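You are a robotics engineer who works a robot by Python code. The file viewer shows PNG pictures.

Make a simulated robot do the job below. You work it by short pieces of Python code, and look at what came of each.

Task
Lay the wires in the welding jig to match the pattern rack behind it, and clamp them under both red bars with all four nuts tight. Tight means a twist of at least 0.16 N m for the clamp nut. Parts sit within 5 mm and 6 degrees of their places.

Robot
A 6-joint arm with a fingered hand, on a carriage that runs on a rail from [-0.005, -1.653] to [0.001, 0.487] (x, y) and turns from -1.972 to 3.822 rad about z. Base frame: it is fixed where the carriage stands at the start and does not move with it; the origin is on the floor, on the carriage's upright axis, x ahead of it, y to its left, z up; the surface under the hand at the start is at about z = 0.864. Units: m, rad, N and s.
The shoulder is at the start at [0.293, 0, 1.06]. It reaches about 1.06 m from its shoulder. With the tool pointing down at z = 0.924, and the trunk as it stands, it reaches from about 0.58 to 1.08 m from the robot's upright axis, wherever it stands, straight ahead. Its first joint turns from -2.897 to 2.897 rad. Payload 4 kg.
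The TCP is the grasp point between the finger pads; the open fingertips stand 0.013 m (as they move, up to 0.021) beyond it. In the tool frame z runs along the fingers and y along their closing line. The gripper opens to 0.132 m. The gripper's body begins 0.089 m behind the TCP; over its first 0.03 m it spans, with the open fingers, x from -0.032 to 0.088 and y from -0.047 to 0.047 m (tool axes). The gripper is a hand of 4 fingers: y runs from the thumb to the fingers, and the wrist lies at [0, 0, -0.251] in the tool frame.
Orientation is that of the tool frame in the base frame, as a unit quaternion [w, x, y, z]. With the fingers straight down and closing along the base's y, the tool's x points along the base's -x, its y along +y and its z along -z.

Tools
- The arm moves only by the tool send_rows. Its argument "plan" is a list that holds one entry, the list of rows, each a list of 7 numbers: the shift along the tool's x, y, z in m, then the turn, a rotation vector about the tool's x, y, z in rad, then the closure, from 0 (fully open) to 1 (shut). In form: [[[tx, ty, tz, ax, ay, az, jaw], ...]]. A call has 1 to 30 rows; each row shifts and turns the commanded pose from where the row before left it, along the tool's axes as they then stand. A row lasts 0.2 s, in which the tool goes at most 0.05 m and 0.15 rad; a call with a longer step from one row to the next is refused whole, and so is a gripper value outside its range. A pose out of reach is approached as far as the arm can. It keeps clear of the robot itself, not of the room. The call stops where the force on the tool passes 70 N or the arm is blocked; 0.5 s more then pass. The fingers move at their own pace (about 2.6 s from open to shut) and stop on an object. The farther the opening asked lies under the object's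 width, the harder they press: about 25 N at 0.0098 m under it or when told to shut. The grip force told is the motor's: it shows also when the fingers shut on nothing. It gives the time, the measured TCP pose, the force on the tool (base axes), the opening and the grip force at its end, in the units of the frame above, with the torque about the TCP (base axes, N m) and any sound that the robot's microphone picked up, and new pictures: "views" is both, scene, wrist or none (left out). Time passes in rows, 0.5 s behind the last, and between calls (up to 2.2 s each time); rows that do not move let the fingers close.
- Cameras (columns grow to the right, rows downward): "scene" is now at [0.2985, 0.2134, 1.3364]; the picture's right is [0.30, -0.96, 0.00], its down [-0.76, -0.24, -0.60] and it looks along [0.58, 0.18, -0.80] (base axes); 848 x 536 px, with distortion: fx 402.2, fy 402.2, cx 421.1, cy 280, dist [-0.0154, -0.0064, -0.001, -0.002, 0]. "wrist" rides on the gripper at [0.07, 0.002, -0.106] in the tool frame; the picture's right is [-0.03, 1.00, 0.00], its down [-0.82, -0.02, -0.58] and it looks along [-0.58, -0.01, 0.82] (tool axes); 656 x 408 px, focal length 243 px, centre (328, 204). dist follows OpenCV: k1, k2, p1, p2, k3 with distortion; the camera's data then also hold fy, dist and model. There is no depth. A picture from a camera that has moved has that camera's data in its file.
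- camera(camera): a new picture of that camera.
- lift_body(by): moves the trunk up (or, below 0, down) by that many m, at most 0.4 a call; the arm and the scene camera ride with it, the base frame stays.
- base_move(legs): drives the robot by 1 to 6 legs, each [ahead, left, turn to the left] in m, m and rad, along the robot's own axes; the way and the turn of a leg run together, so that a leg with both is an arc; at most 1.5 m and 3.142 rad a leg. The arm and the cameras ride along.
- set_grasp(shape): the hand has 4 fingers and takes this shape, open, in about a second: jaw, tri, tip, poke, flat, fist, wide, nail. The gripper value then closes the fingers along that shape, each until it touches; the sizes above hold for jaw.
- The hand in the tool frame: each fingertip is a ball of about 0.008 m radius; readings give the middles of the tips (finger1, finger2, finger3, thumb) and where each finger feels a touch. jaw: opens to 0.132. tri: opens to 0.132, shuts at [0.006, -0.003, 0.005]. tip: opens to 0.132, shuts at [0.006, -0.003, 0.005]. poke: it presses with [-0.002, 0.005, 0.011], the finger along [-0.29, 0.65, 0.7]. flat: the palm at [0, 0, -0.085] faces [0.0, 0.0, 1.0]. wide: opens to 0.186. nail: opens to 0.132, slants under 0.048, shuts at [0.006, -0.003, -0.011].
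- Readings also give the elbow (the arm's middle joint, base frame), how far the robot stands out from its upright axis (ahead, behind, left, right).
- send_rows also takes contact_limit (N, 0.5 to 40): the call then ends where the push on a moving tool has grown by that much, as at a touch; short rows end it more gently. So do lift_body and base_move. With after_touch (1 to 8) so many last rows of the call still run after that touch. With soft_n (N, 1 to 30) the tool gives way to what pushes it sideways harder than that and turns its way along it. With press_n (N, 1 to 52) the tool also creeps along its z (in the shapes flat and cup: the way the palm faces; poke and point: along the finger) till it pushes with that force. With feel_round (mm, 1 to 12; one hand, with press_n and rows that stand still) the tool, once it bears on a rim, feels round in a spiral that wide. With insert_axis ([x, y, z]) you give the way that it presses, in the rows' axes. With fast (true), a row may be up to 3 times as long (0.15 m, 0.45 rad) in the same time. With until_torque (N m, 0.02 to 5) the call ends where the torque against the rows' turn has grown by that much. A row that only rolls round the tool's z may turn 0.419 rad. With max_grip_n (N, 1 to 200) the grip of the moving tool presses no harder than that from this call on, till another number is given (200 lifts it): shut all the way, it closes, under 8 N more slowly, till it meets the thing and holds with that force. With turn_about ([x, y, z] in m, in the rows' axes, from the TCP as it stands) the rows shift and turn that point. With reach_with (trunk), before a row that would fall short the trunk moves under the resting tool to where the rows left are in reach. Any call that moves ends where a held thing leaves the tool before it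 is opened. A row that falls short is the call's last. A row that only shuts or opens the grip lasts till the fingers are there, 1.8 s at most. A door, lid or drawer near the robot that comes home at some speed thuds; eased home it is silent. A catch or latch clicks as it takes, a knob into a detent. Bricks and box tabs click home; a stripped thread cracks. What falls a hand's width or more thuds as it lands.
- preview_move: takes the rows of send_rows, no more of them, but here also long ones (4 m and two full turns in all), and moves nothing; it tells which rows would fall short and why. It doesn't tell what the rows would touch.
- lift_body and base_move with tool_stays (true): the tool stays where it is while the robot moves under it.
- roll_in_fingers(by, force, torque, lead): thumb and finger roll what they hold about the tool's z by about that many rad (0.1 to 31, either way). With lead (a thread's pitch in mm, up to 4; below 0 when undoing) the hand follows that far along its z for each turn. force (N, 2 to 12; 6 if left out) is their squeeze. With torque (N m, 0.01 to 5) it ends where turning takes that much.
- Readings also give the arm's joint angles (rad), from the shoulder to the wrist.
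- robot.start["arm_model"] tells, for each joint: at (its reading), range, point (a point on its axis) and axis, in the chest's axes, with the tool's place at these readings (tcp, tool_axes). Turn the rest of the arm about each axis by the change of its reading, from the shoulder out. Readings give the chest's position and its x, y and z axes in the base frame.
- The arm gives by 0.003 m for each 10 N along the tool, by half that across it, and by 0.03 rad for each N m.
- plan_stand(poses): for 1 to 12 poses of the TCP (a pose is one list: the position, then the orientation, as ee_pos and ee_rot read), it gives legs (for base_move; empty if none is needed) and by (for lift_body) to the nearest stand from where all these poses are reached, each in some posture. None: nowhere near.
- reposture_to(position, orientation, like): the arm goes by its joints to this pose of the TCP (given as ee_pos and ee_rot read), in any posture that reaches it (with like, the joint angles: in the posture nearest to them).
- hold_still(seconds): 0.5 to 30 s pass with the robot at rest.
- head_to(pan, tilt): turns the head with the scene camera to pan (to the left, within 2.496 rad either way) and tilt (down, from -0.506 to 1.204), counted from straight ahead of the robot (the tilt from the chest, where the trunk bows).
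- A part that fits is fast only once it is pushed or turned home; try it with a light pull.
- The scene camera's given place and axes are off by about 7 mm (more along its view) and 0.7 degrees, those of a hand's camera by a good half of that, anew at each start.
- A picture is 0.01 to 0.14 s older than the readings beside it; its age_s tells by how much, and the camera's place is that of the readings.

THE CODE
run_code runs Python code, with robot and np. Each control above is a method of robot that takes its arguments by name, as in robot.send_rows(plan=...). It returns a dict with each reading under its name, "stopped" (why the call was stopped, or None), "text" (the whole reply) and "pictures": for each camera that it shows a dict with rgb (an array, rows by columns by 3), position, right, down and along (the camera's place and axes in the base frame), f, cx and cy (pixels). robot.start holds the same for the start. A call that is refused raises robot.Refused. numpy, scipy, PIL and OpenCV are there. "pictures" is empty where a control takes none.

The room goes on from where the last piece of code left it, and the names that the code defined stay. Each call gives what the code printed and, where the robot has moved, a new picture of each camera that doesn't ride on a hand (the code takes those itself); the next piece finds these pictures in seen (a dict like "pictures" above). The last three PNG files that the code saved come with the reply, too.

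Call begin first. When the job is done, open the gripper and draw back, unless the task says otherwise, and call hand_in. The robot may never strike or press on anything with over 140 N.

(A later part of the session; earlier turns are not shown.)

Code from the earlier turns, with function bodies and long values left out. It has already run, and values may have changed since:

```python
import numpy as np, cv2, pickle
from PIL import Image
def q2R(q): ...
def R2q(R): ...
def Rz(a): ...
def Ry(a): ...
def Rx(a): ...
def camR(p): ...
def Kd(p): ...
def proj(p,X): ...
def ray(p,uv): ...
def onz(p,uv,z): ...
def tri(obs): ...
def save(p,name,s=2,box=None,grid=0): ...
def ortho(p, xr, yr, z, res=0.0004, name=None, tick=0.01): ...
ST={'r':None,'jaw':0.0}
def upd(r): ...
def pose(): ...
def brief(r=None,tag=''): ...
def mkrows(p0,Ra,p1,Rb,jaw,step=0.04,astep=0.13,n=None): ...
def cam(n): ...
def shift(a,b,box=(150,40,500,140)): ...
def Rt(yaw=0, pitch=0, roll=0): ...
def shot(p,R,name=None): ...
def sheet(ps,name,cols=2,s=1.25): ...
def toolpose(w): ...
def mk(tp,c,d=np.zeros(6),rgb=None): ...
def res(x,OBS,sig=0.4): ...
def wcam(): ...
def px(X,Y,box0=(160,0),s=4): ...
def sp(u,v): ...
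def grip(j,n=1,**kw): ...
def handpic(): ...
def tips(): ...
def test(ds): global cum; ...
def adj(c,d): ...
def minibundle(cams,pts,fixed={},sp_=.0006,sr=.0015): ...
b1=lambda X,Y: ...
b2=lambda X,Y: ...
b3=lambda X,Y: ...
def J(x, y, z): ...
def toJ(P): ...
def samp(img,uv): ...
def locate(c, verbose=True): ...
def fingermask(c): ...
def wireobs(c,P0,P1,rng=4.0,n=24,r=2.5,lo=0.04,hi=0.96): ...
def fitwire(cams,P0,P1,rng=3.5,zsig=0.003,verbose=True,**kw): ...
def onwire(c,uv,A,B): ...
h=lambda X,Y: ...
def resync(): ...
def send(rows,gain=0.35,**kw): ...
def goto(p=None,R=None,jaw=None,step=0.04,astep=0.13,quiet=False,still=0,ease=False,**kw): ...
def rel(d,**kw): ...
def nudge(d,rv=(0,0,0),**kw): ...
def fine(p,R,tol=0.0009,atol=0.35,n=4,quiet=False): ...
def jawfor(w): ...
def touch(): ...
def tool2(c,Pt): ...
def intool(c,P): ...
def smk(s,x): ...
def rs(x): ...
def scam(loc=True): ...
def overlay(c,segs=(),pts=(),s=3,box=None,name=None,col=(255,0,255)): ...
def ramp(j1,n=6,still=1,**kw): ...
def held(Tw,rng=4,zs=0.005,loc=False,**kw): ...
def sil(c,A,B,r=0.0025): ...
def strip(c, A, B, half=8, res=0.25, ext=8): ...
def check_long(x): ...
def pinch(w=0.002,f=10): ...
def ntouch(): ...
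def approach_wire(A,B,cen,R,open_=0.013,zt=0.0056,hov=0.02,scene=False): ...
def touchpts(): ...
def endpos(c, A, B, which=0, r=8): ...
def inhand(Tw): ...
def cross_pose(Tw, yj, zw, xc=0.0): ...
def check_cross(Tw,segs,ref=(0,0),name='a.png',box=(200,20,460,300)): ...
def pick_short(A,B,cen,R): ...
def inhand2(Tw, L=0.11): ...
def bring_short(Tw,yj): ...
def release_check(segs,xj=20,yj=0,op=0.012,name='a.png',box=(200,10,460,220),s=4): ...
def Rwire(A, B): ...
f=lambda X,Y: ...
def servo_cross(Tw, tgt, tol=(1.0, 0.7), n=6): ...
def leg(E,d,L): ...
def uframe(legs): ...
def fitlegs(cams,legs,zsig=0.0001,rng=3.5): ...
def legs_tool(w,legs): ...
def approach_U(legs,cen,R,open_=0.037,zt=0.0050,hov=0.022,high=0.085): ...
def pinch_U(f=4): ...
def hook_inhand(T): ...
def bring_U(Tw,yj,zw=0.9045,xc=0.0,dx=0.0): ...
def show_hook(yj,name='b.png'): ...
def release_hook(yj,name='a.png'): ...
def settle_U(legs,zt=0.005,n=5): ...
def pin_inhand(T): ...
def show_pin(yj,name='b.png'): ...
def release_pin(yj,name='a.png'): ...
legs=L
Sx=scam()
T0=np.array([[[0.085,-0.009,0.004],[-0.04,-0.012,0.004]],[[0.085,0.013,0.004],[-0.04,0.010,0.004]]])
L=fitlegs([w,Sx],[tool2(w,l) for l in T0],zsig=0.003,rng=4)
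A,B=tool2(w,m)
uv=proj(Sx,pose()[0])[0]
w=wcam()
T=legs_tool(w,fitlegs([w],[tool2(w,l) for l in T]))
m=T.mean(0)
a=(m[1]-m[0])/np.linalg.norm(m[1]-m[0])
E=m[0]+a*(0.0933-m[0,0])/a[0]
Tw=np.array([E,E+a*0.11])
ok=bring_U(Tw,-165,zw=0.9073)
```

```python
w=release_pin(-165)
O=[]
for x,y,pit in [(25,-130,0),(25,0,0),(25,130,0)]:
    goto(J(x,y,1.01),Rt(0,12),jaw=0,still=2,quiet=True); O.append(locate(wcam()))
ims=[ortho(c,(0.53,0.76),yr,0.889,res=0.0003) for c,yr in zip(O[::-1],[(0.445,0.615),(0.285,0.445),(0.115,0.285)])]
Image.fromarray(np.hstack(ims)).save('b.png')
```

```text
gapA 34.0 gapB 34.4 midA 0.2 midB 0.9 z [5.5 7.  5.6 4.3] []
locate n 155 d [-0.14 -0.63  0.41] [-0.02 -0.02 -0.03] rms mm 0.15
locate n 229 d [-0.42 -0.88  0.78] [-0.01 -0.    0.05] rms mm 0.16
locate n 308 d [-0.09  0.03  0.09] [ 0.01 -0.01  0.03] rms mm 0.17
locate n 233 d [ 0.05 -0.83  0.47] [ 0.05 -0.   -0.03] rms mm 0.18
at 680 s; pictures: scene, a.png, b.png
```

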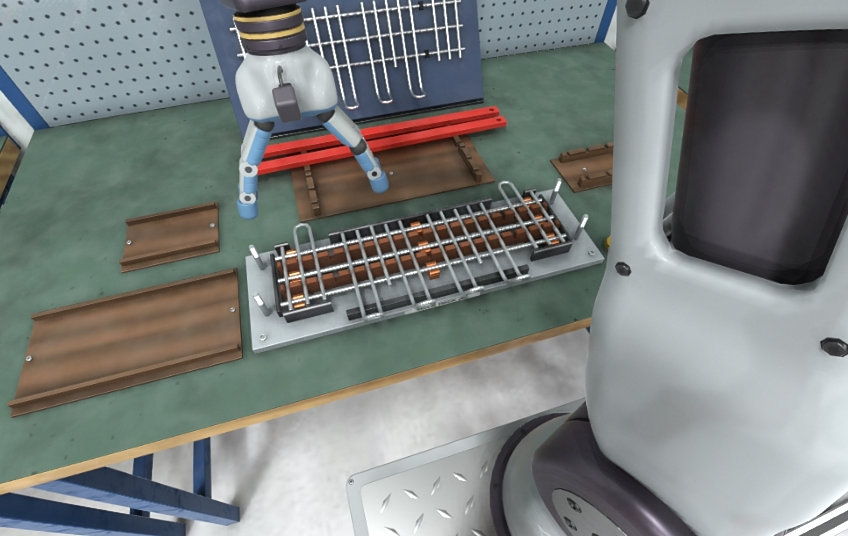

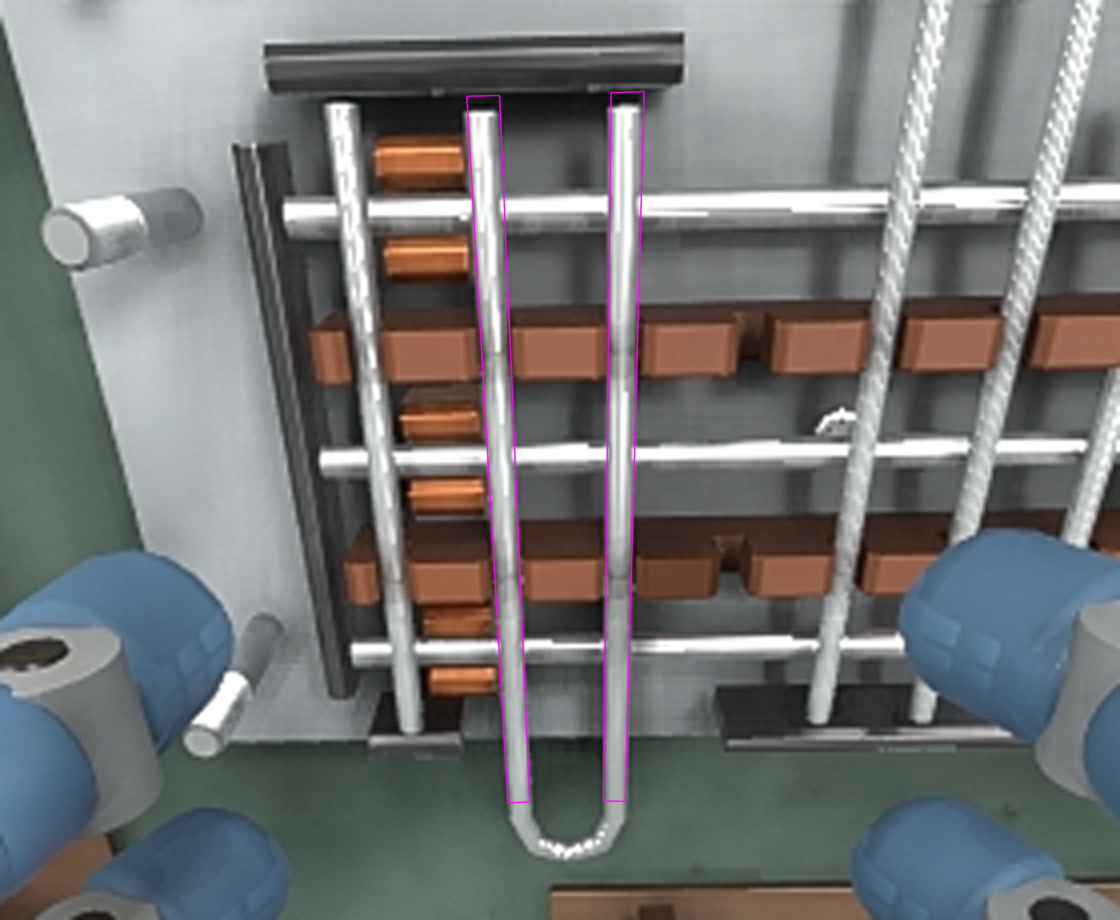

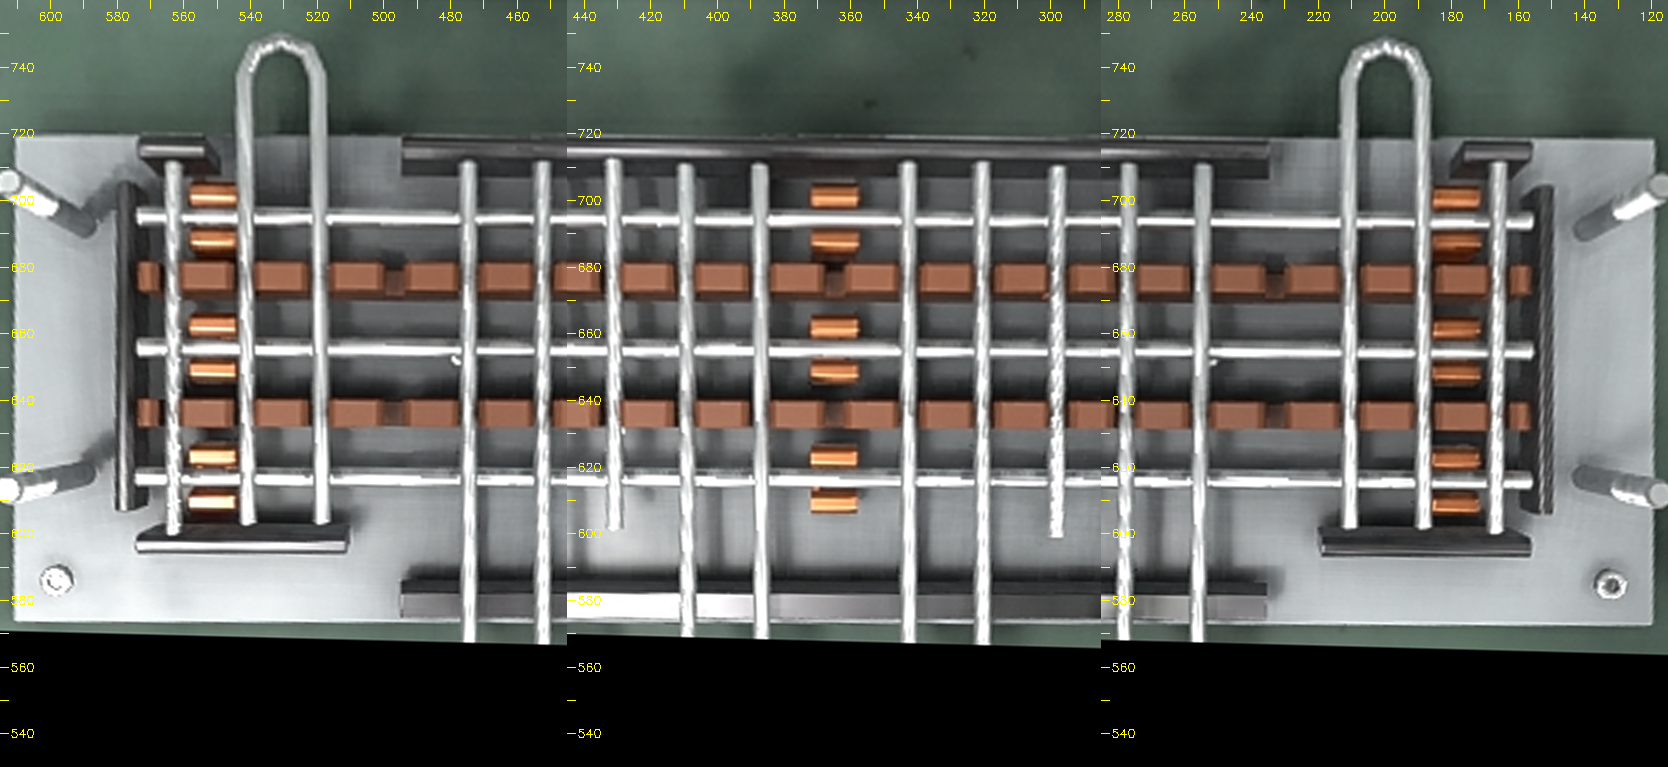

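```python
import inspect
print(ST)
print(brief())
c=wcam(); save(c,'w.png',2)
s=scam(); save(s,'s.png',2)
```

```text
{'r': {'stopped': None, 'text': "t: 679.9\nee_pos: [0.682, 0.4963, 1.0121]\nee_rot: [-0.102, 0.0, 0.995, 0.003]\ncontact_force: [0.0, 0.0, 0.5]\nmean force: [0.13, 0.68, -0.22]\nwrist_torque: [0.0, -0.02, 0.0]\ngripper_width: 0.1321\ngrasp_force: 0.0\nshape: jaw\nfingertips: [[0.0182, 0.0746, 0.0051], [-0.0175, 0.0747, 0.0056], [-0.0184, -0.0746, 0.0046], [0.0177, -0.0747, 0.0065]]\njoint angles: [-0.377, 0.271, 0.0, 1.962, 0.089, 1.1, -1.241]\nelbow: [0.4359, 0.3792, 1.4588]\njoints allow a turn about the tool's z of: [4.189, -1.745]\ntrunk travel left (down, up): [-0.375, 0.253]\nrobot x, y, heading: [0.0037, 0.3193, -0.002]\nstands out: [0.792, 0.3, 0.398, 2.203]\nchest position: [0.2943, 0.3214, 1.0606]\nchest axes: [[1.0, 0.0011, 0.0], [-0.0011, 1.0, 0.0], [0.0, 0.0, 1.0]]\nhead pan, tilt: [-0.3, 0.951]", 't': 679.9, 'ee_pos': [0.682, 0.4963, 1.0121], 'ee_rot': [-0.102, 0.0, 0.995, 0.003], 'contact_force': [0.0, 0.0, 0.5], 'mean force': [0.13, 0.68, -0.22], 'wrist_torque': [0.0, -0.02, 0.0], 'gripper_width': 0.1321, 'grasp_force': 0.0, 'shape': 'jaw', 'fingertips': [[0.0182, 0.0746, 0.0051], [-0.0175, 0.0747, 0.0056], [-0.0184, -0.0746, 0.0046], [0.0177, -0.0747, 0.0065]], 'joint angles': [-0.377, 0.271, 0.0, 1.962, 0.089, 1.1, -1.241], 'elbow': [0.4359, 0.3792, 1.4588], "joints allow a turn about the tool's z of": [4.189, -1.745], 'trunk travel left (down, up)': [-0.375, 0.253], 'robot x, y, heading': [0.0037, 0.3193, -0.002], 'stands out': [0.792, 0.3, 0.398, 2.203], 'chest position': [0.2943, 0.3214, 1.0606], 'chest axes': [[1.0, 0.0011, 0.0], [-0.0011, 1.0, 0.0], [0.0, 0.0, 1.0]], 'head pan, tilt': [-0.3, 0.951], 'pictures': {}}, 'jaw': 0.0, 'cmd':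 (array([0.6814, 0.4954, 1.0107]), array([[-0.9785,  0.0002, -0.2062],
       [-0.0002,  1.    ,  0.0021],
       [ 0.2062,  0.0021, -0.9785]]))}
 pos [0.682  0.4963 1.0121] rv [ 0.3 11.7  0. ] F [0.0, 0.0, 0.5] T [0.0, -0.02, 0.0] w 0.1321 g 0.0 stop None
None
at 680 s; pictures: w.png, s.png
```

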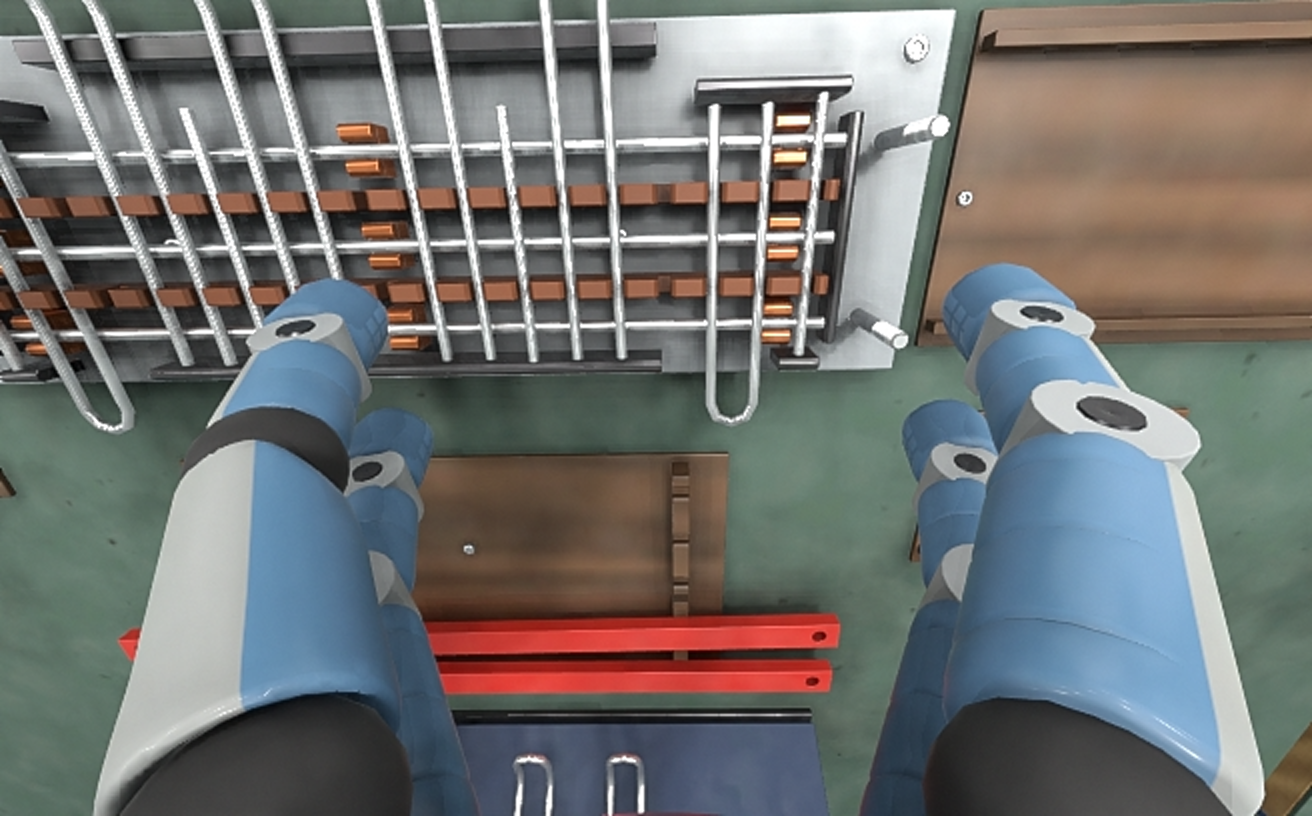

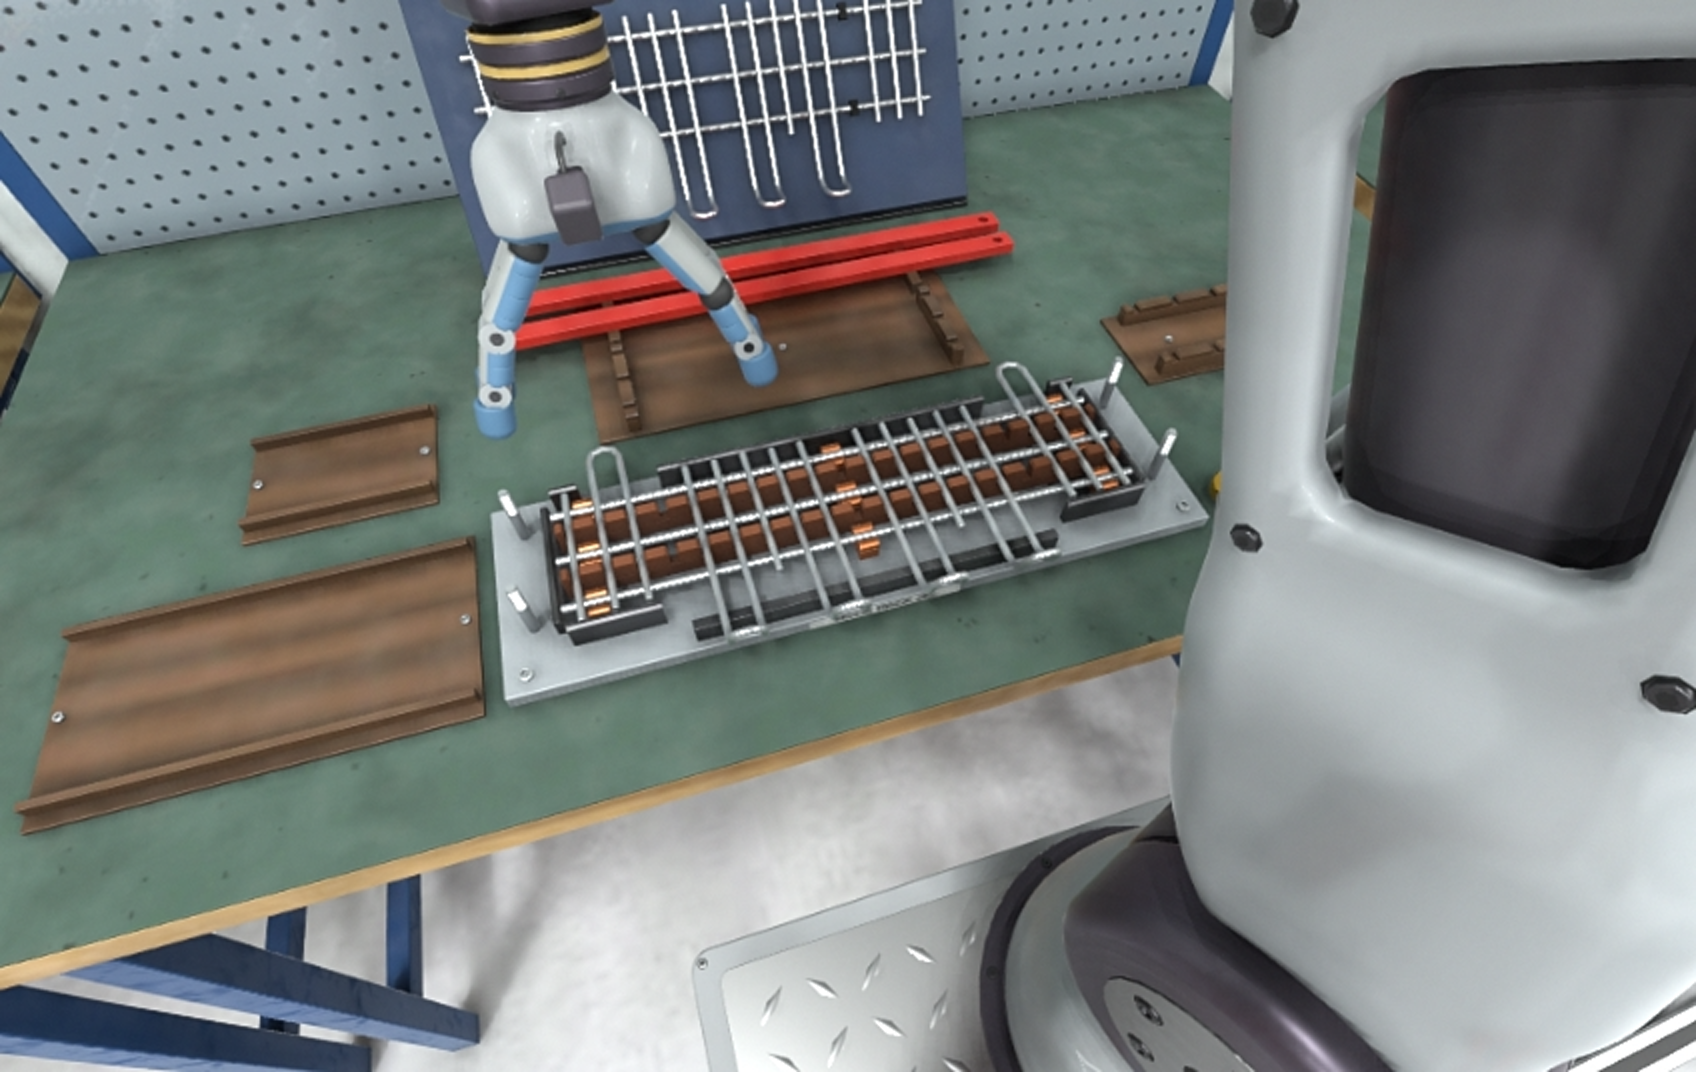

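```python
goto([0.80,0.50,1.03],Rt(0,0),quiet=True)
V=[]
goto([0.90,0.56,0.985],Rt(-90,0),still=1); c=wcam(); V.append(c)
goto([0.90,0.365,0.985],Rt(-90,0),still=1); c=wcam(); V.append(c)
goto([0.90,0.12,0.985],Rt(-90,0),still=1); c=wcam(); V.append(c)
sheet(V,'a.png',cols=2,s=1.25)
s=scam(); save(s,'s.png',2)
```

```text
pos [0.8992 0.5614 0.9843] rv [ -0.    0.3 -90.3] F [0.2, 0.7, -0.3] T [-0.02, 0.0, 0.01] w 0.1321 g 0.1 stop None
 pos [0.8998 0.3662 0.9846] rv [ -0.    0.4 -90. ] F [0.3, -0.3, -0.1] T [-0.03, 0.01, 0.01] w 0.1321 g 0.1 stop None
 pos [0.8998 0.1188 0.9835] rv [  0.4  -0.  -90. ] F [-0.1, -0.2, 0.0] T [-0.02, -0.02, -0.02] w 0.1321 g 0.0 stop None
at 688 s; pictures: scene, a.png, s.png
```

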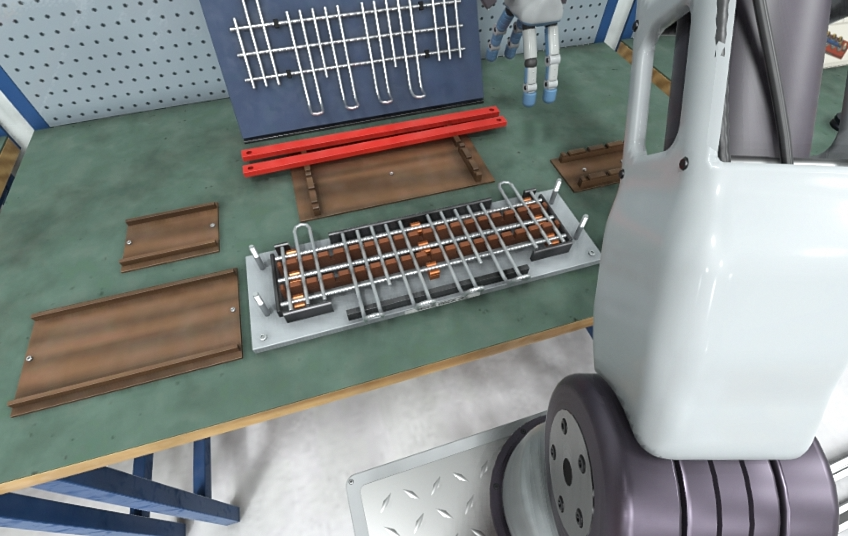

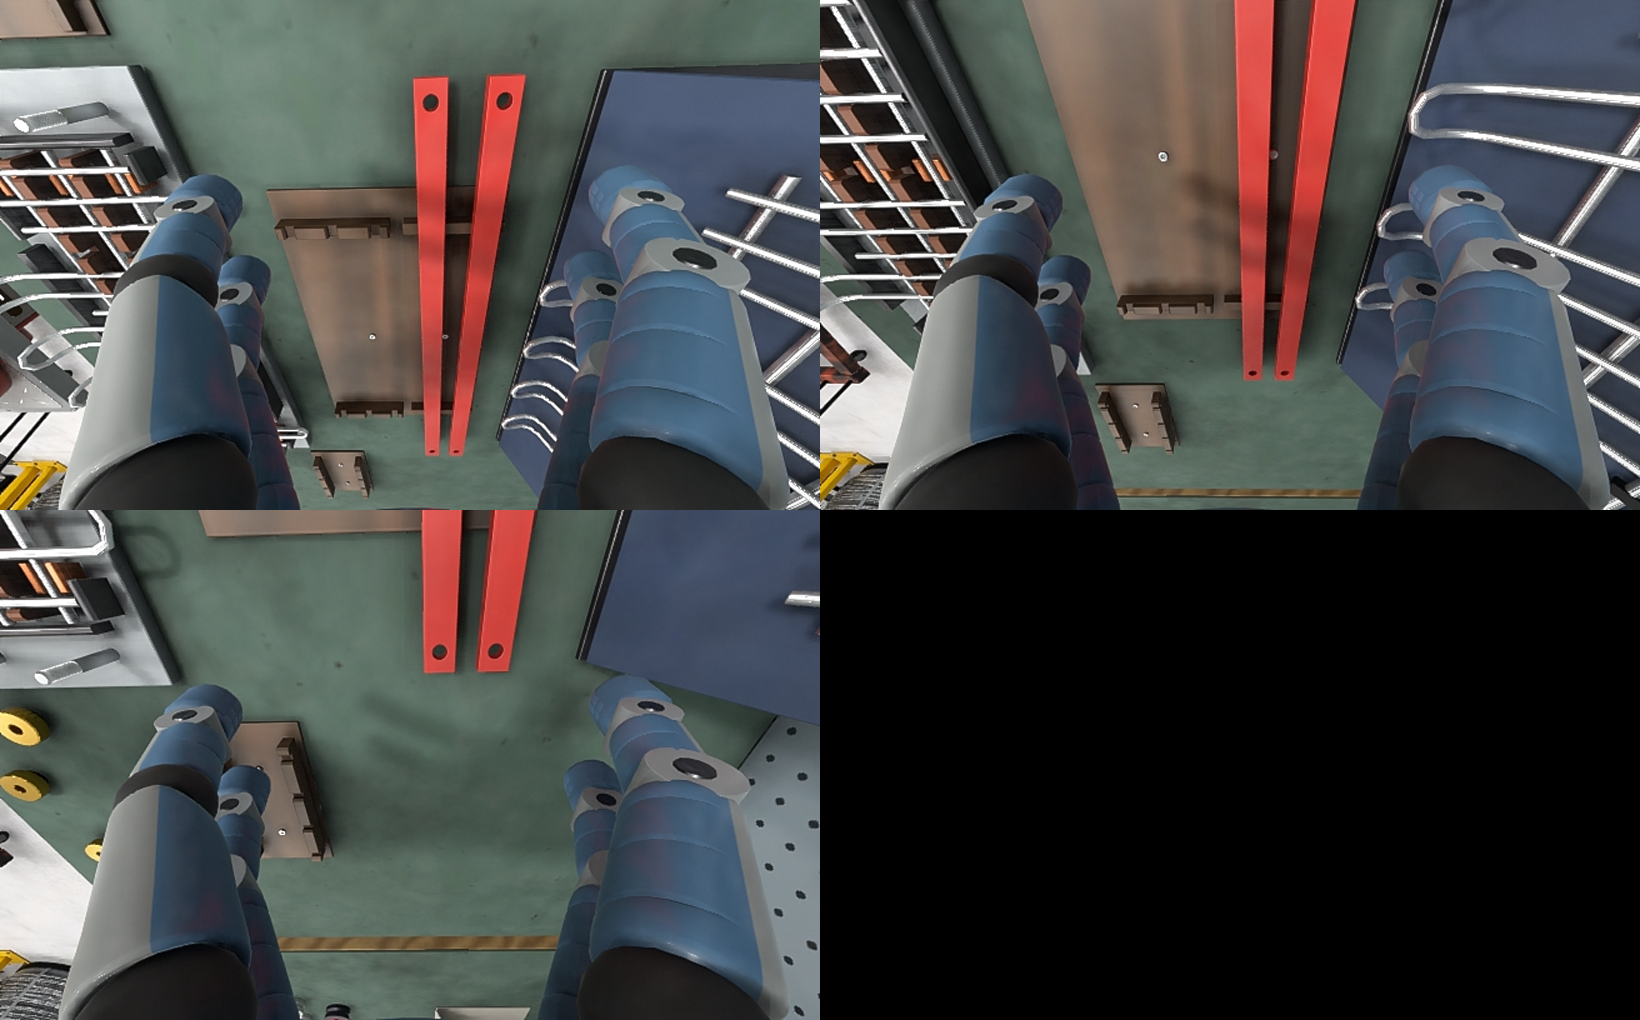

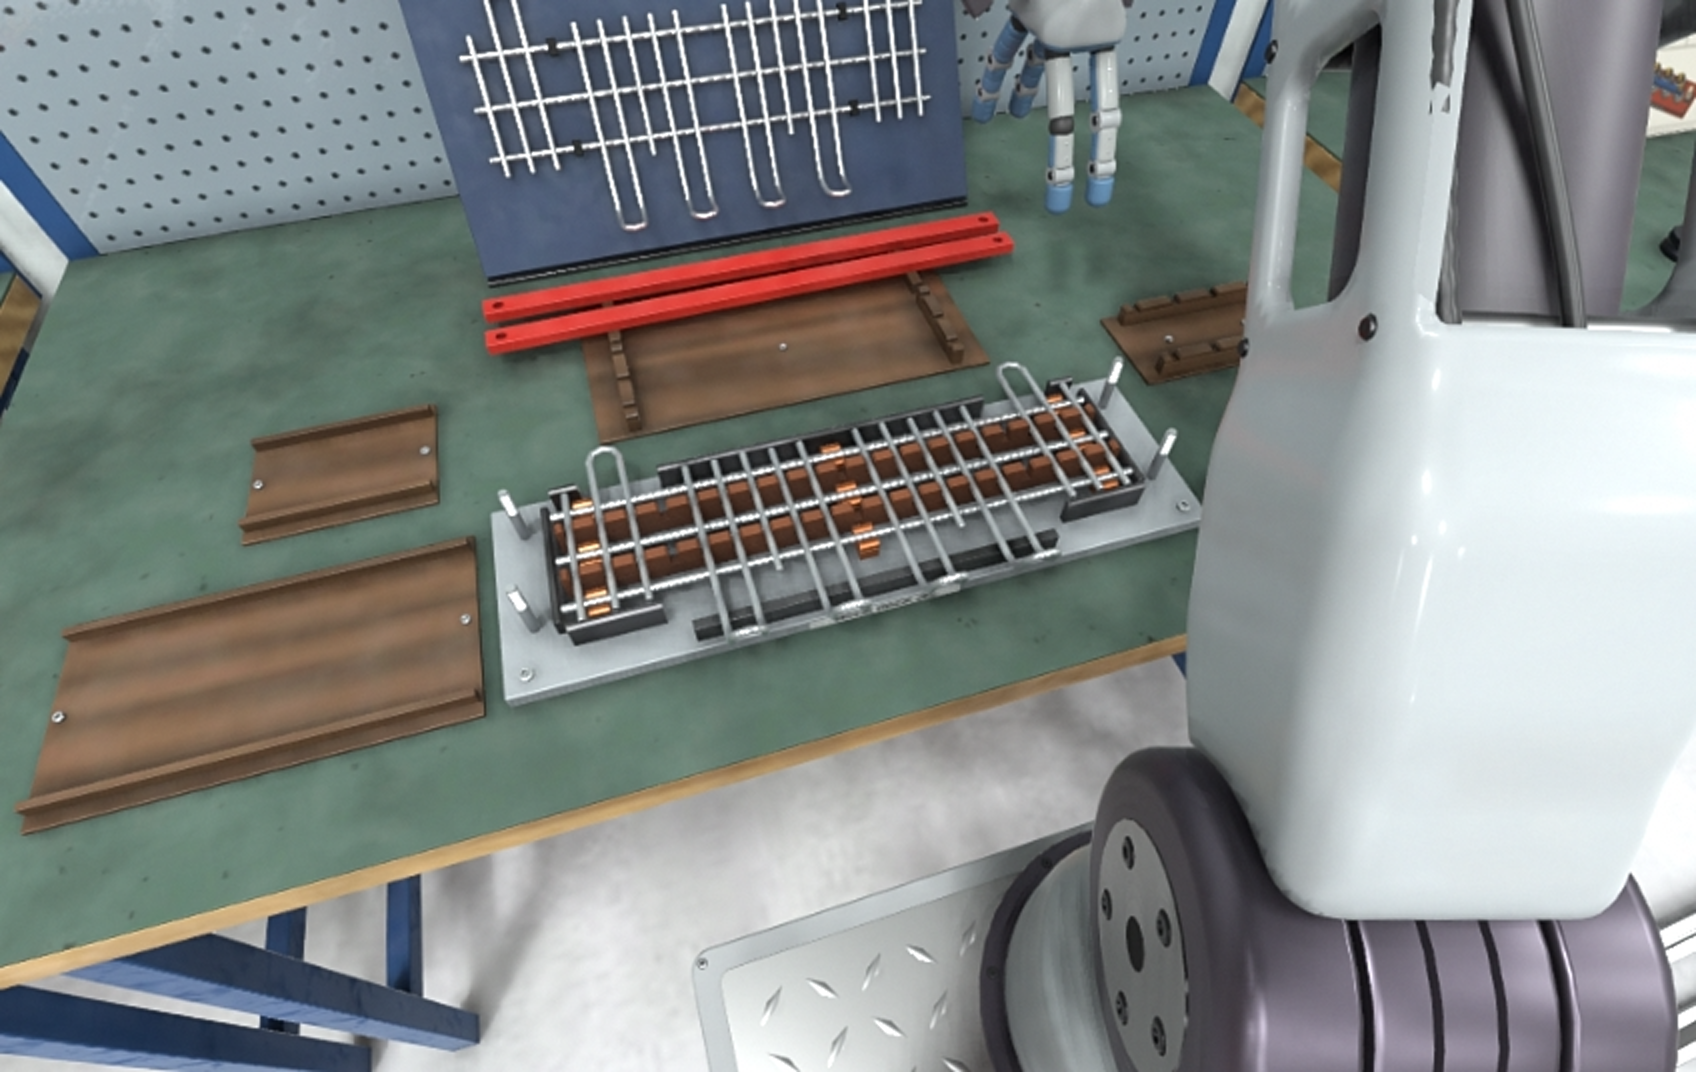

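```python
a=save(V[0],None,6,box=(310,45,440,205))
b=save(V[2],None,6,box=(310,0,440,160))
Image.fromarray(np.hstack([a,b])).save('a.png')
def holes(c,z):
    im=c['rgb'].astype(float); red=(im[...,0]-im[...,1])
    m=(red>90).astype(np.uint8)
    cs,hi=cv2.findContours(m,cv2.RETR_CCOMP,cv2.CHAIN_APPROX_NONE)
    out=[]
    for cc,hh in zip(cs,hi[0]):
        if hh[3]>=0 and len(cc)>10:
            P=np.array([onz(c,q,z) for q in cc[:,0].astype(float)]).reshape(-1,3)
            out.append((np.round(P.mean(0),4),np.round(np.ptp(P,axis=0)[:2]*1e3,1),cc[:,0].mean(0).round(1)))
    return out
for c in V: print(holes(c,0.8845))
o1=ortho(V[0],(0.87,0.98),(0.49,0.62),0.8845,res=0.00015)
o2=ortho(V[2],(0.87,0.98),(0.11,0.24),0.8845,res=0.00015)
print(type(o1))
Image.fromarray(np.hstack([o1,o2])).save('b.png')
```

```text
[(array([0.9095, 0.5972, 0.8845]), array([10.4, 10.1]), array([344.1,  81.6])), (array([0.9526, 0.5971, 0.8845]), array([9.8, 9.4]), array([402.6,  80. ]))]
[(array([0.9511, 0.132 , 0.8845]), array([9.7, 9.2]), array([371.1, 298. ])), (array([0.9161, 0.1322, 0.8845]), array([ 9.7, 13.8]), array([345.5, 298. ]))]
[(array([0.9518, 0.1323, 0.8845]), array([10.3, 10. ]), array([395.7, 112.3])), (array([0.9168, 0.1326, 0.8845]), array([10.3, 10.7]), array([351.4, 113. ]))]
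<class 'numpy.ndarray'>
at 688 s; pictures: a.png, b.png
```

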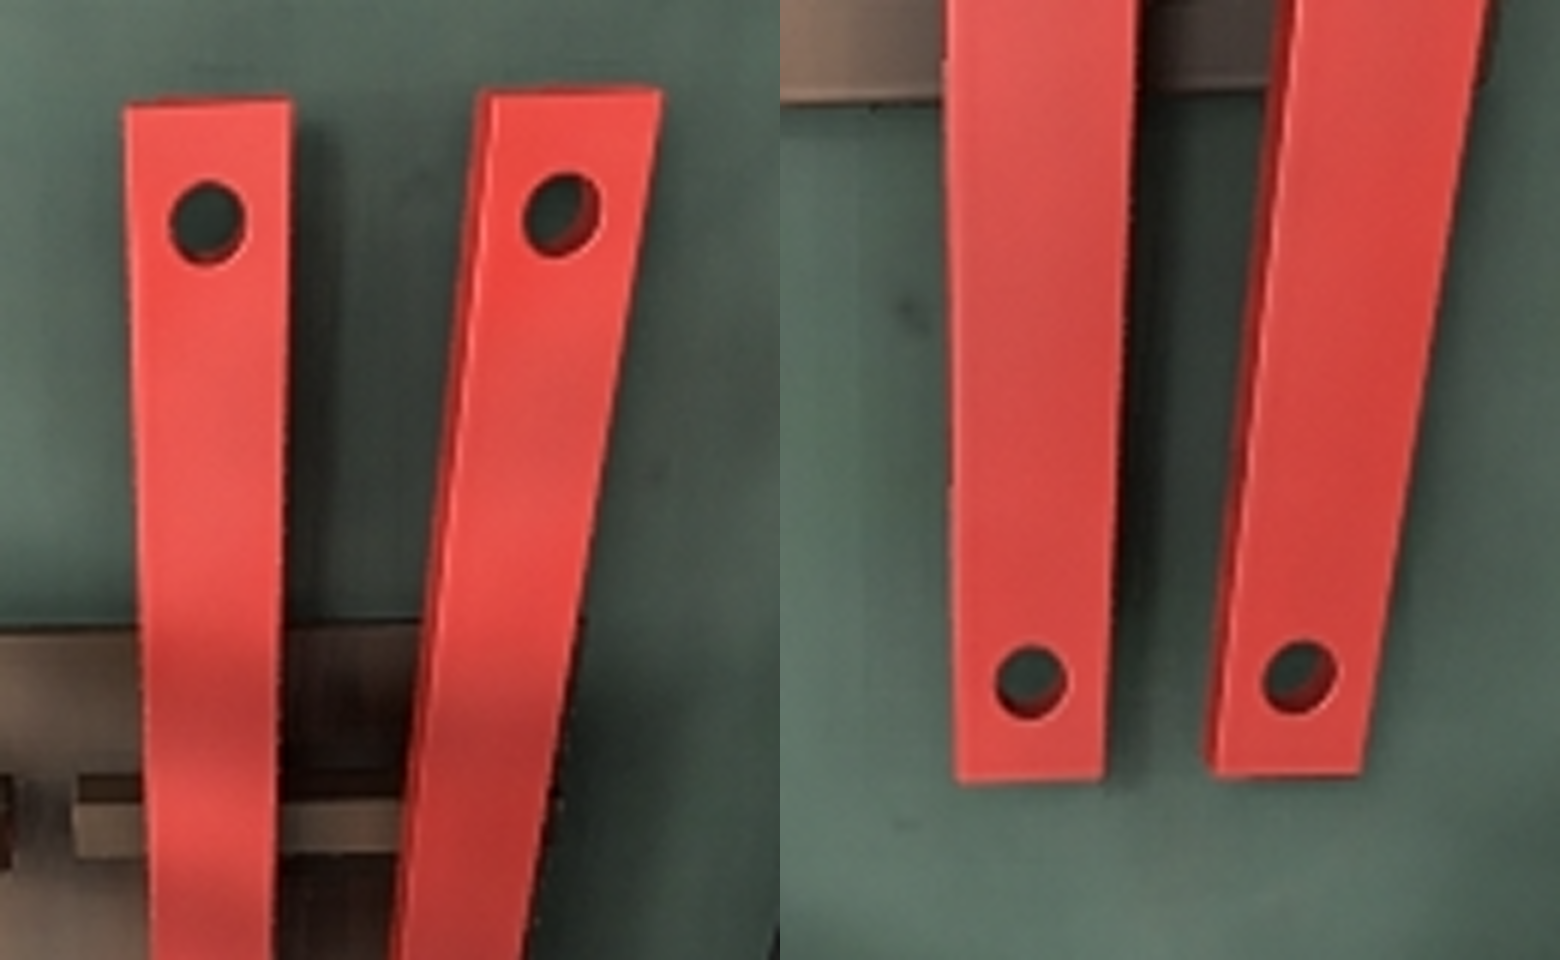

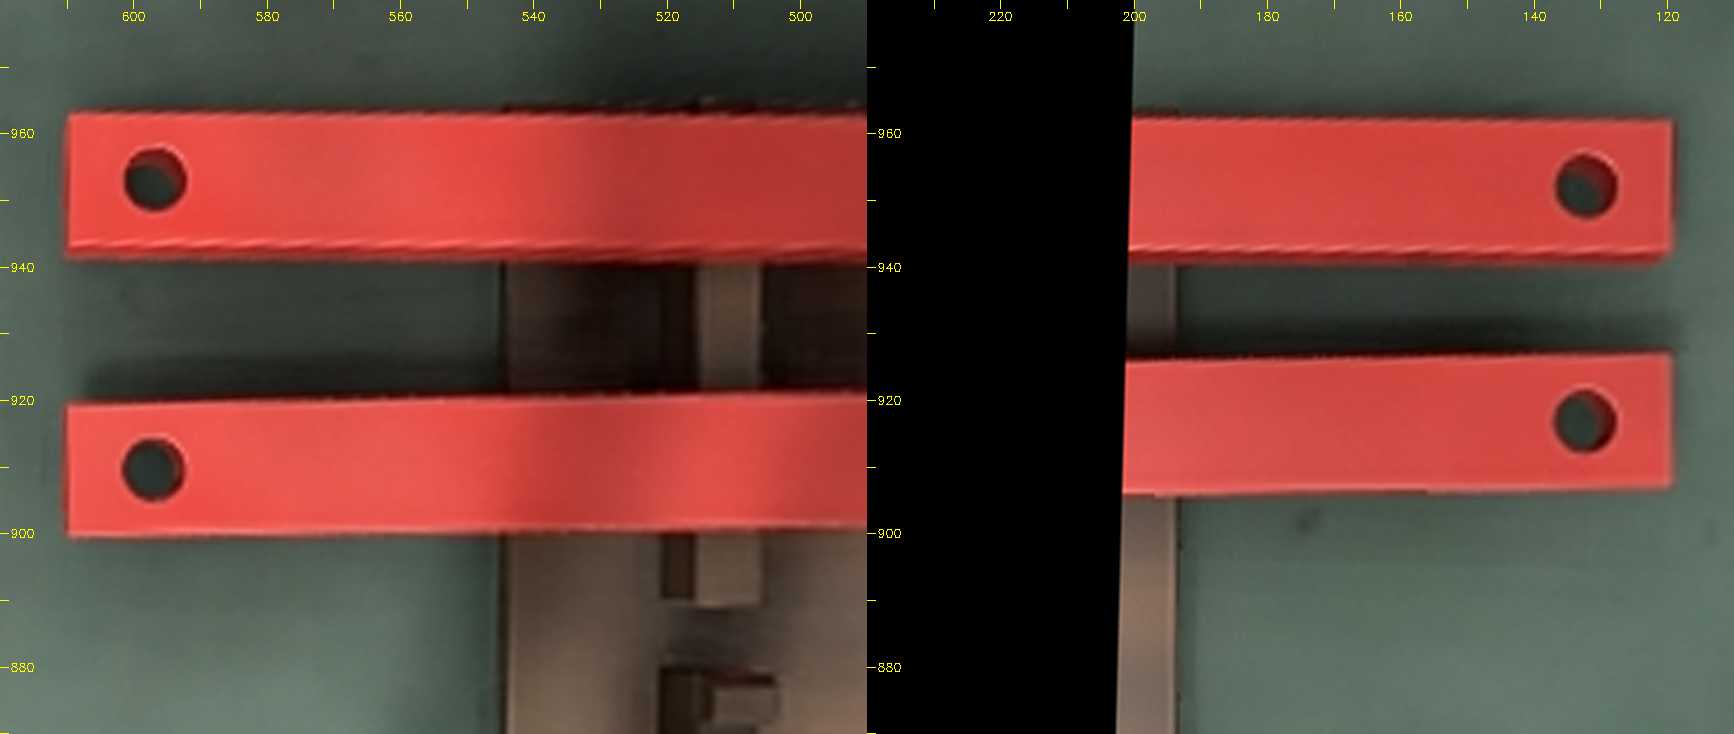

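```python
RB=Rt(-90,0)
goto([0.858,0.3648,0.96],RB,quiet=True)
goto([0.858,0.3648,0.908],RB,quiet=True,ease=True)
fine(np.array([0.8575,0.3648,0.906]),RB)
c=wcam(); 
f=np.array(ST['r']['fingertips']); p,R=c['tp']; print(p+f@R.T)
overlay(c,pts=[p+R@q for q in f],s=2,name='a.png')
s=scam(); save(s,'s.png',5,box=(280,60,480,220))
```

```text
fine1 pos [0.8572 0.3647 0.9055] rv [ -0.   -0.1 -90. ] F [0.3, 0.6, 0.5] T [-0.01, 0.01, 0.02] w 0.1321 g 0.1 stop None
[[0.9326 0.3828 0.9004]
 [0.9327 0.3471 0.8999]
 [0.7834 0.3462 0.9007]
 [0.7833 0.3823 0.8987]]
at 691 s; pictures: scene, a.png, s.png
```

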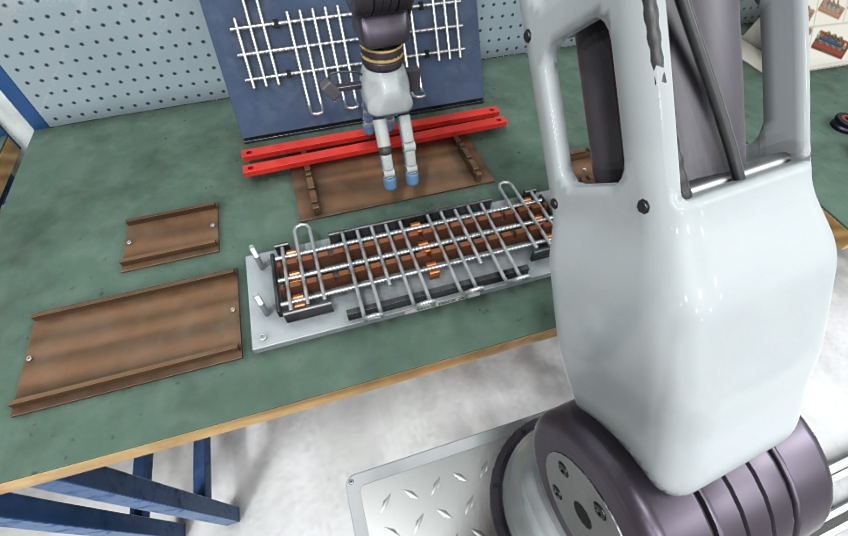

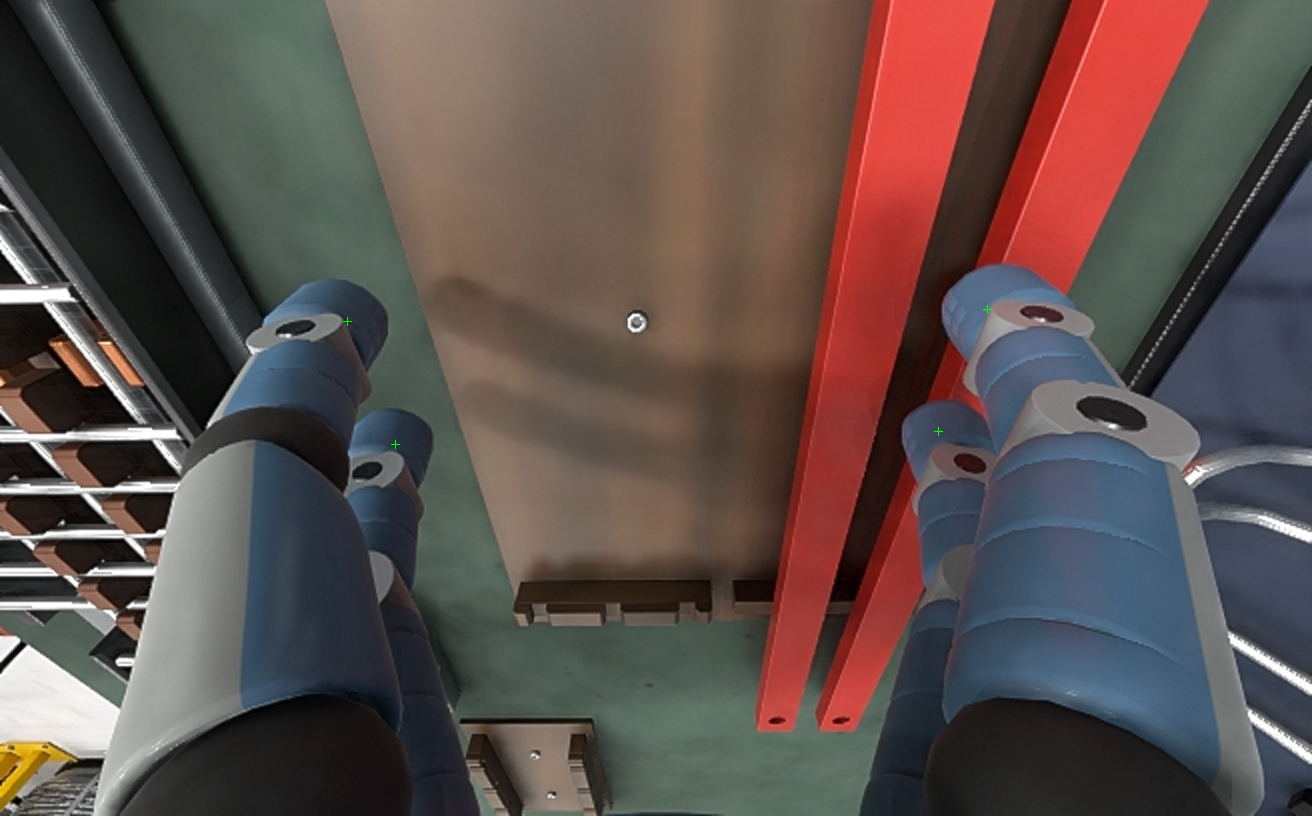

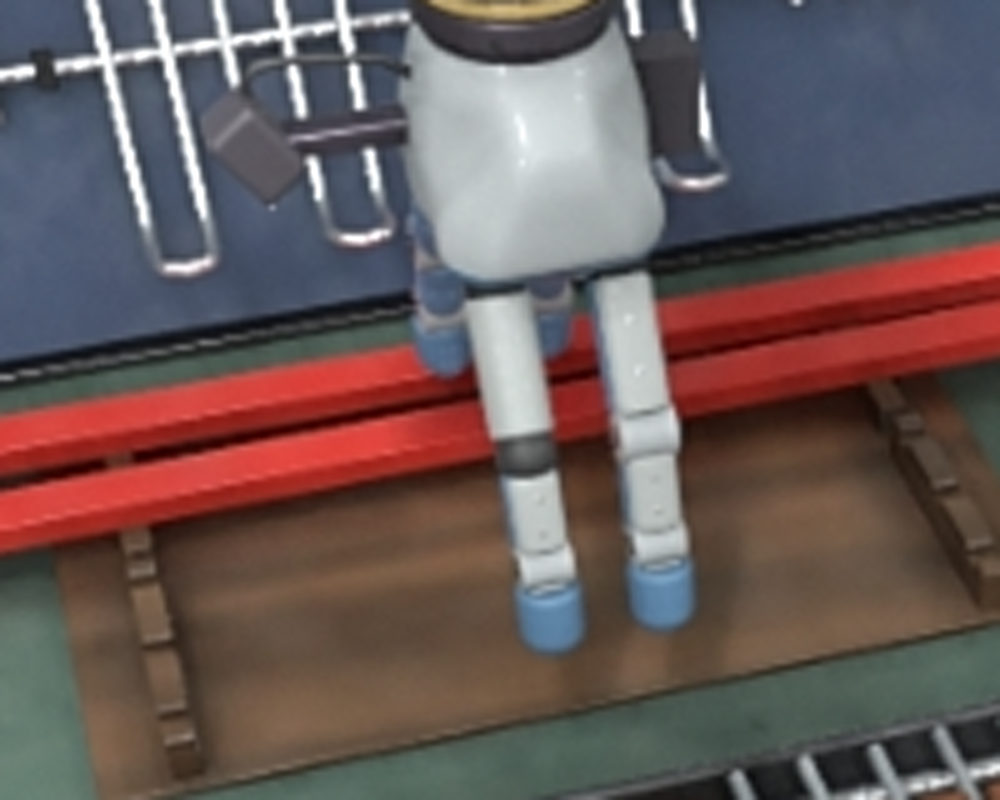

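```python
im=c['rgb'].astype(float)
row=60
print([ (u,int(im[row,u,0]),int(im[row,u,1])) for u in range(420,590,1) if abs(im[row,u+1,0]-im[row,u-1,0])>14])
def onx(c,uv,x):
    d=ray(c,np.array([uv],float))[0]; return c['position']+d*(x-c['position'][0])/d[0]
def barx(y): return 0.9168+(0.9095-0.9168)*(y-0.1326)/(0.5972-0.1326)
segs=[]
for z in (0.8845,0.8745):
    for sx in (-0.01,0.01):
        if z<0.88 and sx>0: continue
        segs.append(([0.9095+sx,0.5972,z],[0.9168+sx,0.1326,z]))
        segs.append(([0.9526+sx,0.5971,z],[0.9518+sx,0.1323,z]))
segs=[(np.array(A)+(np.array(B)-np.array(A))*0.36,B) for A,B in segs]
overlay(c,segs,s=4,box=(360,0,620,380),name='a.png',col=(0,255,255));
```

```text
[(425, 98, 67), (426, 119, 62), (427, 150, 57), (428, 162, 48), (433, 175, 42), (434, 221, 82), (436, 227, 77), (479, 224, 84), (480, 181, 78), (481, 98, 40), (482, 77, 48), (512, 41, 15), (513, 60, 11), (514, 120, 36), (515, 150, 38), (527, 161, 30), (528, 192, 59), (529, 255, 136), (530, 219, 76), (573, 216, 74), (574, 199, 85), (575, 148, 83), (576, 97, 79), (577, 80, 87)]
at 691 s; pictures: a.png
```

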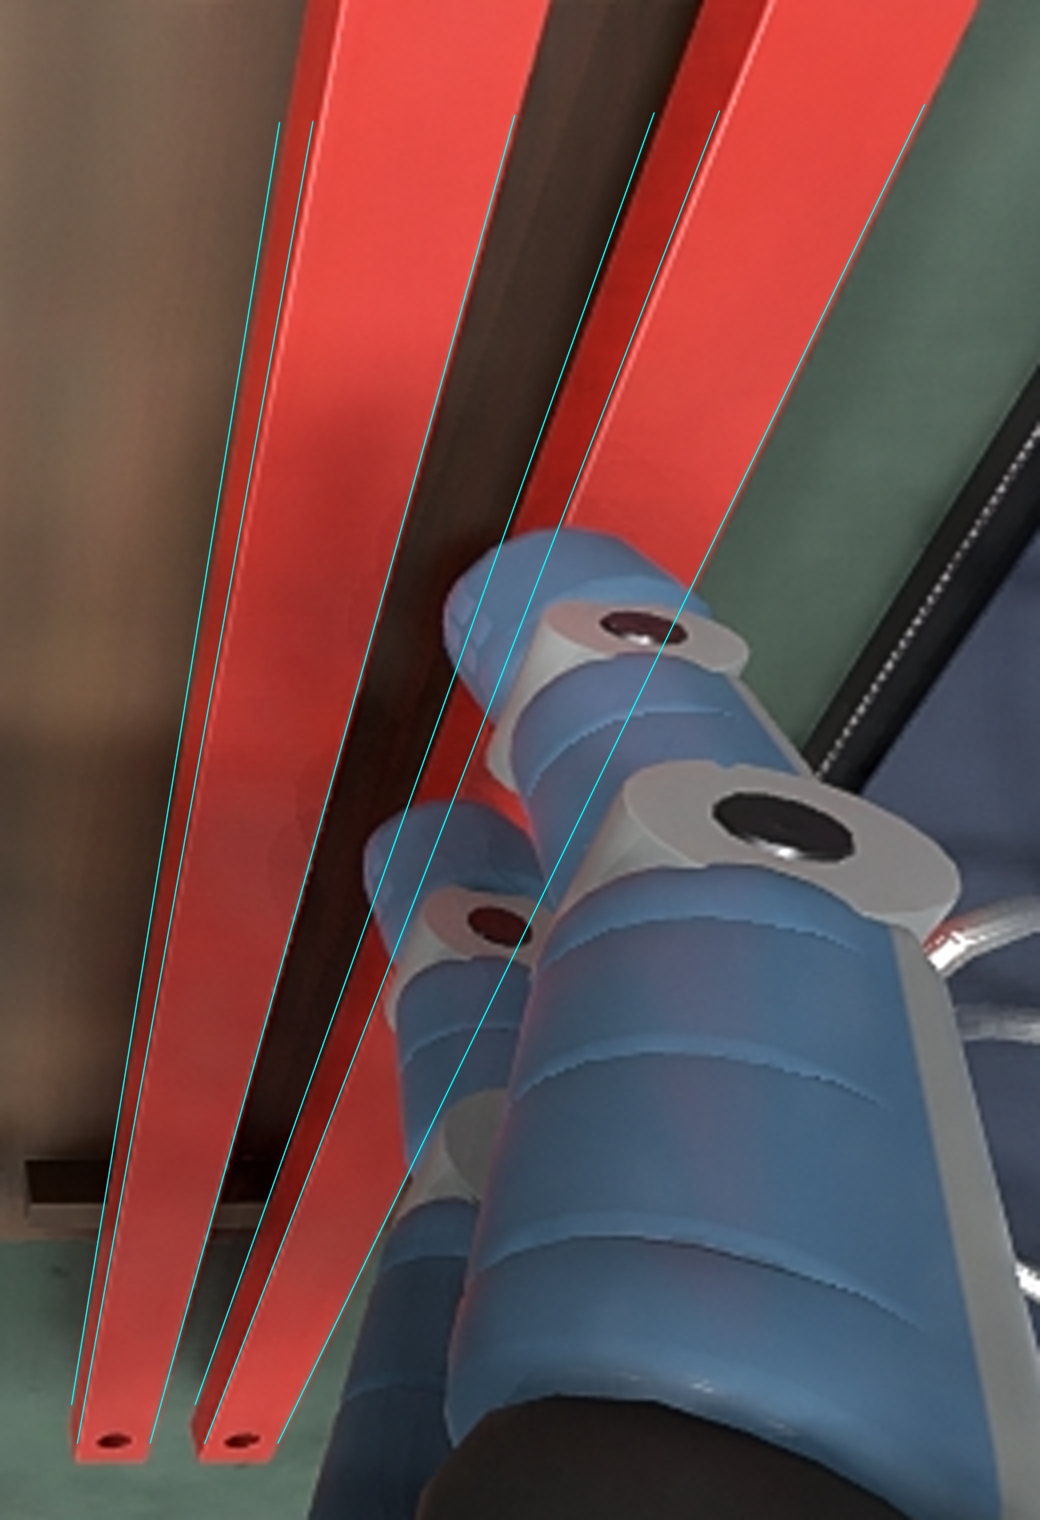

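```python
goto([0.857,0.3648,0.8905],RB,step=0.003,contact_limit=3); print(touch())
if ST['r']['stopped'] is None:
    goto([0.8445,0.3648,0.8905],RB,step=0.0025,contact_limit=10); print(touch())
c=wcam(); save(c,'a.png',2); print(holes(c,0.8845))
```

```text
pos [0.8561 0.3635 0.8915] rv [ -0.   -0.1 -90. ] F [-0.2, 0.5, -0.7] T [-0.04, -0.04, 0.04] w 0.1321 g 0.0 stop None
['touch: [-, [-0.0193, 0.0666, 0.0047], -, -]']
 pos [0.8448 0.3648 0.8904] rv [ -0.   -0.1 -90. ] F [-0.4, -0.8, 0.1] T [-0.04, -0.02, 0.0] w 0.1316 g 0.0 stop None
['touch: [-, [-0.0183, 0.066, 0.004], -, -]']
[(array([0.9003, 0.131 , 0.8845]), array([6.3, 7.8]), array([387.2, 376.6]))]
at 694 s; pictures: scene, a.png
```

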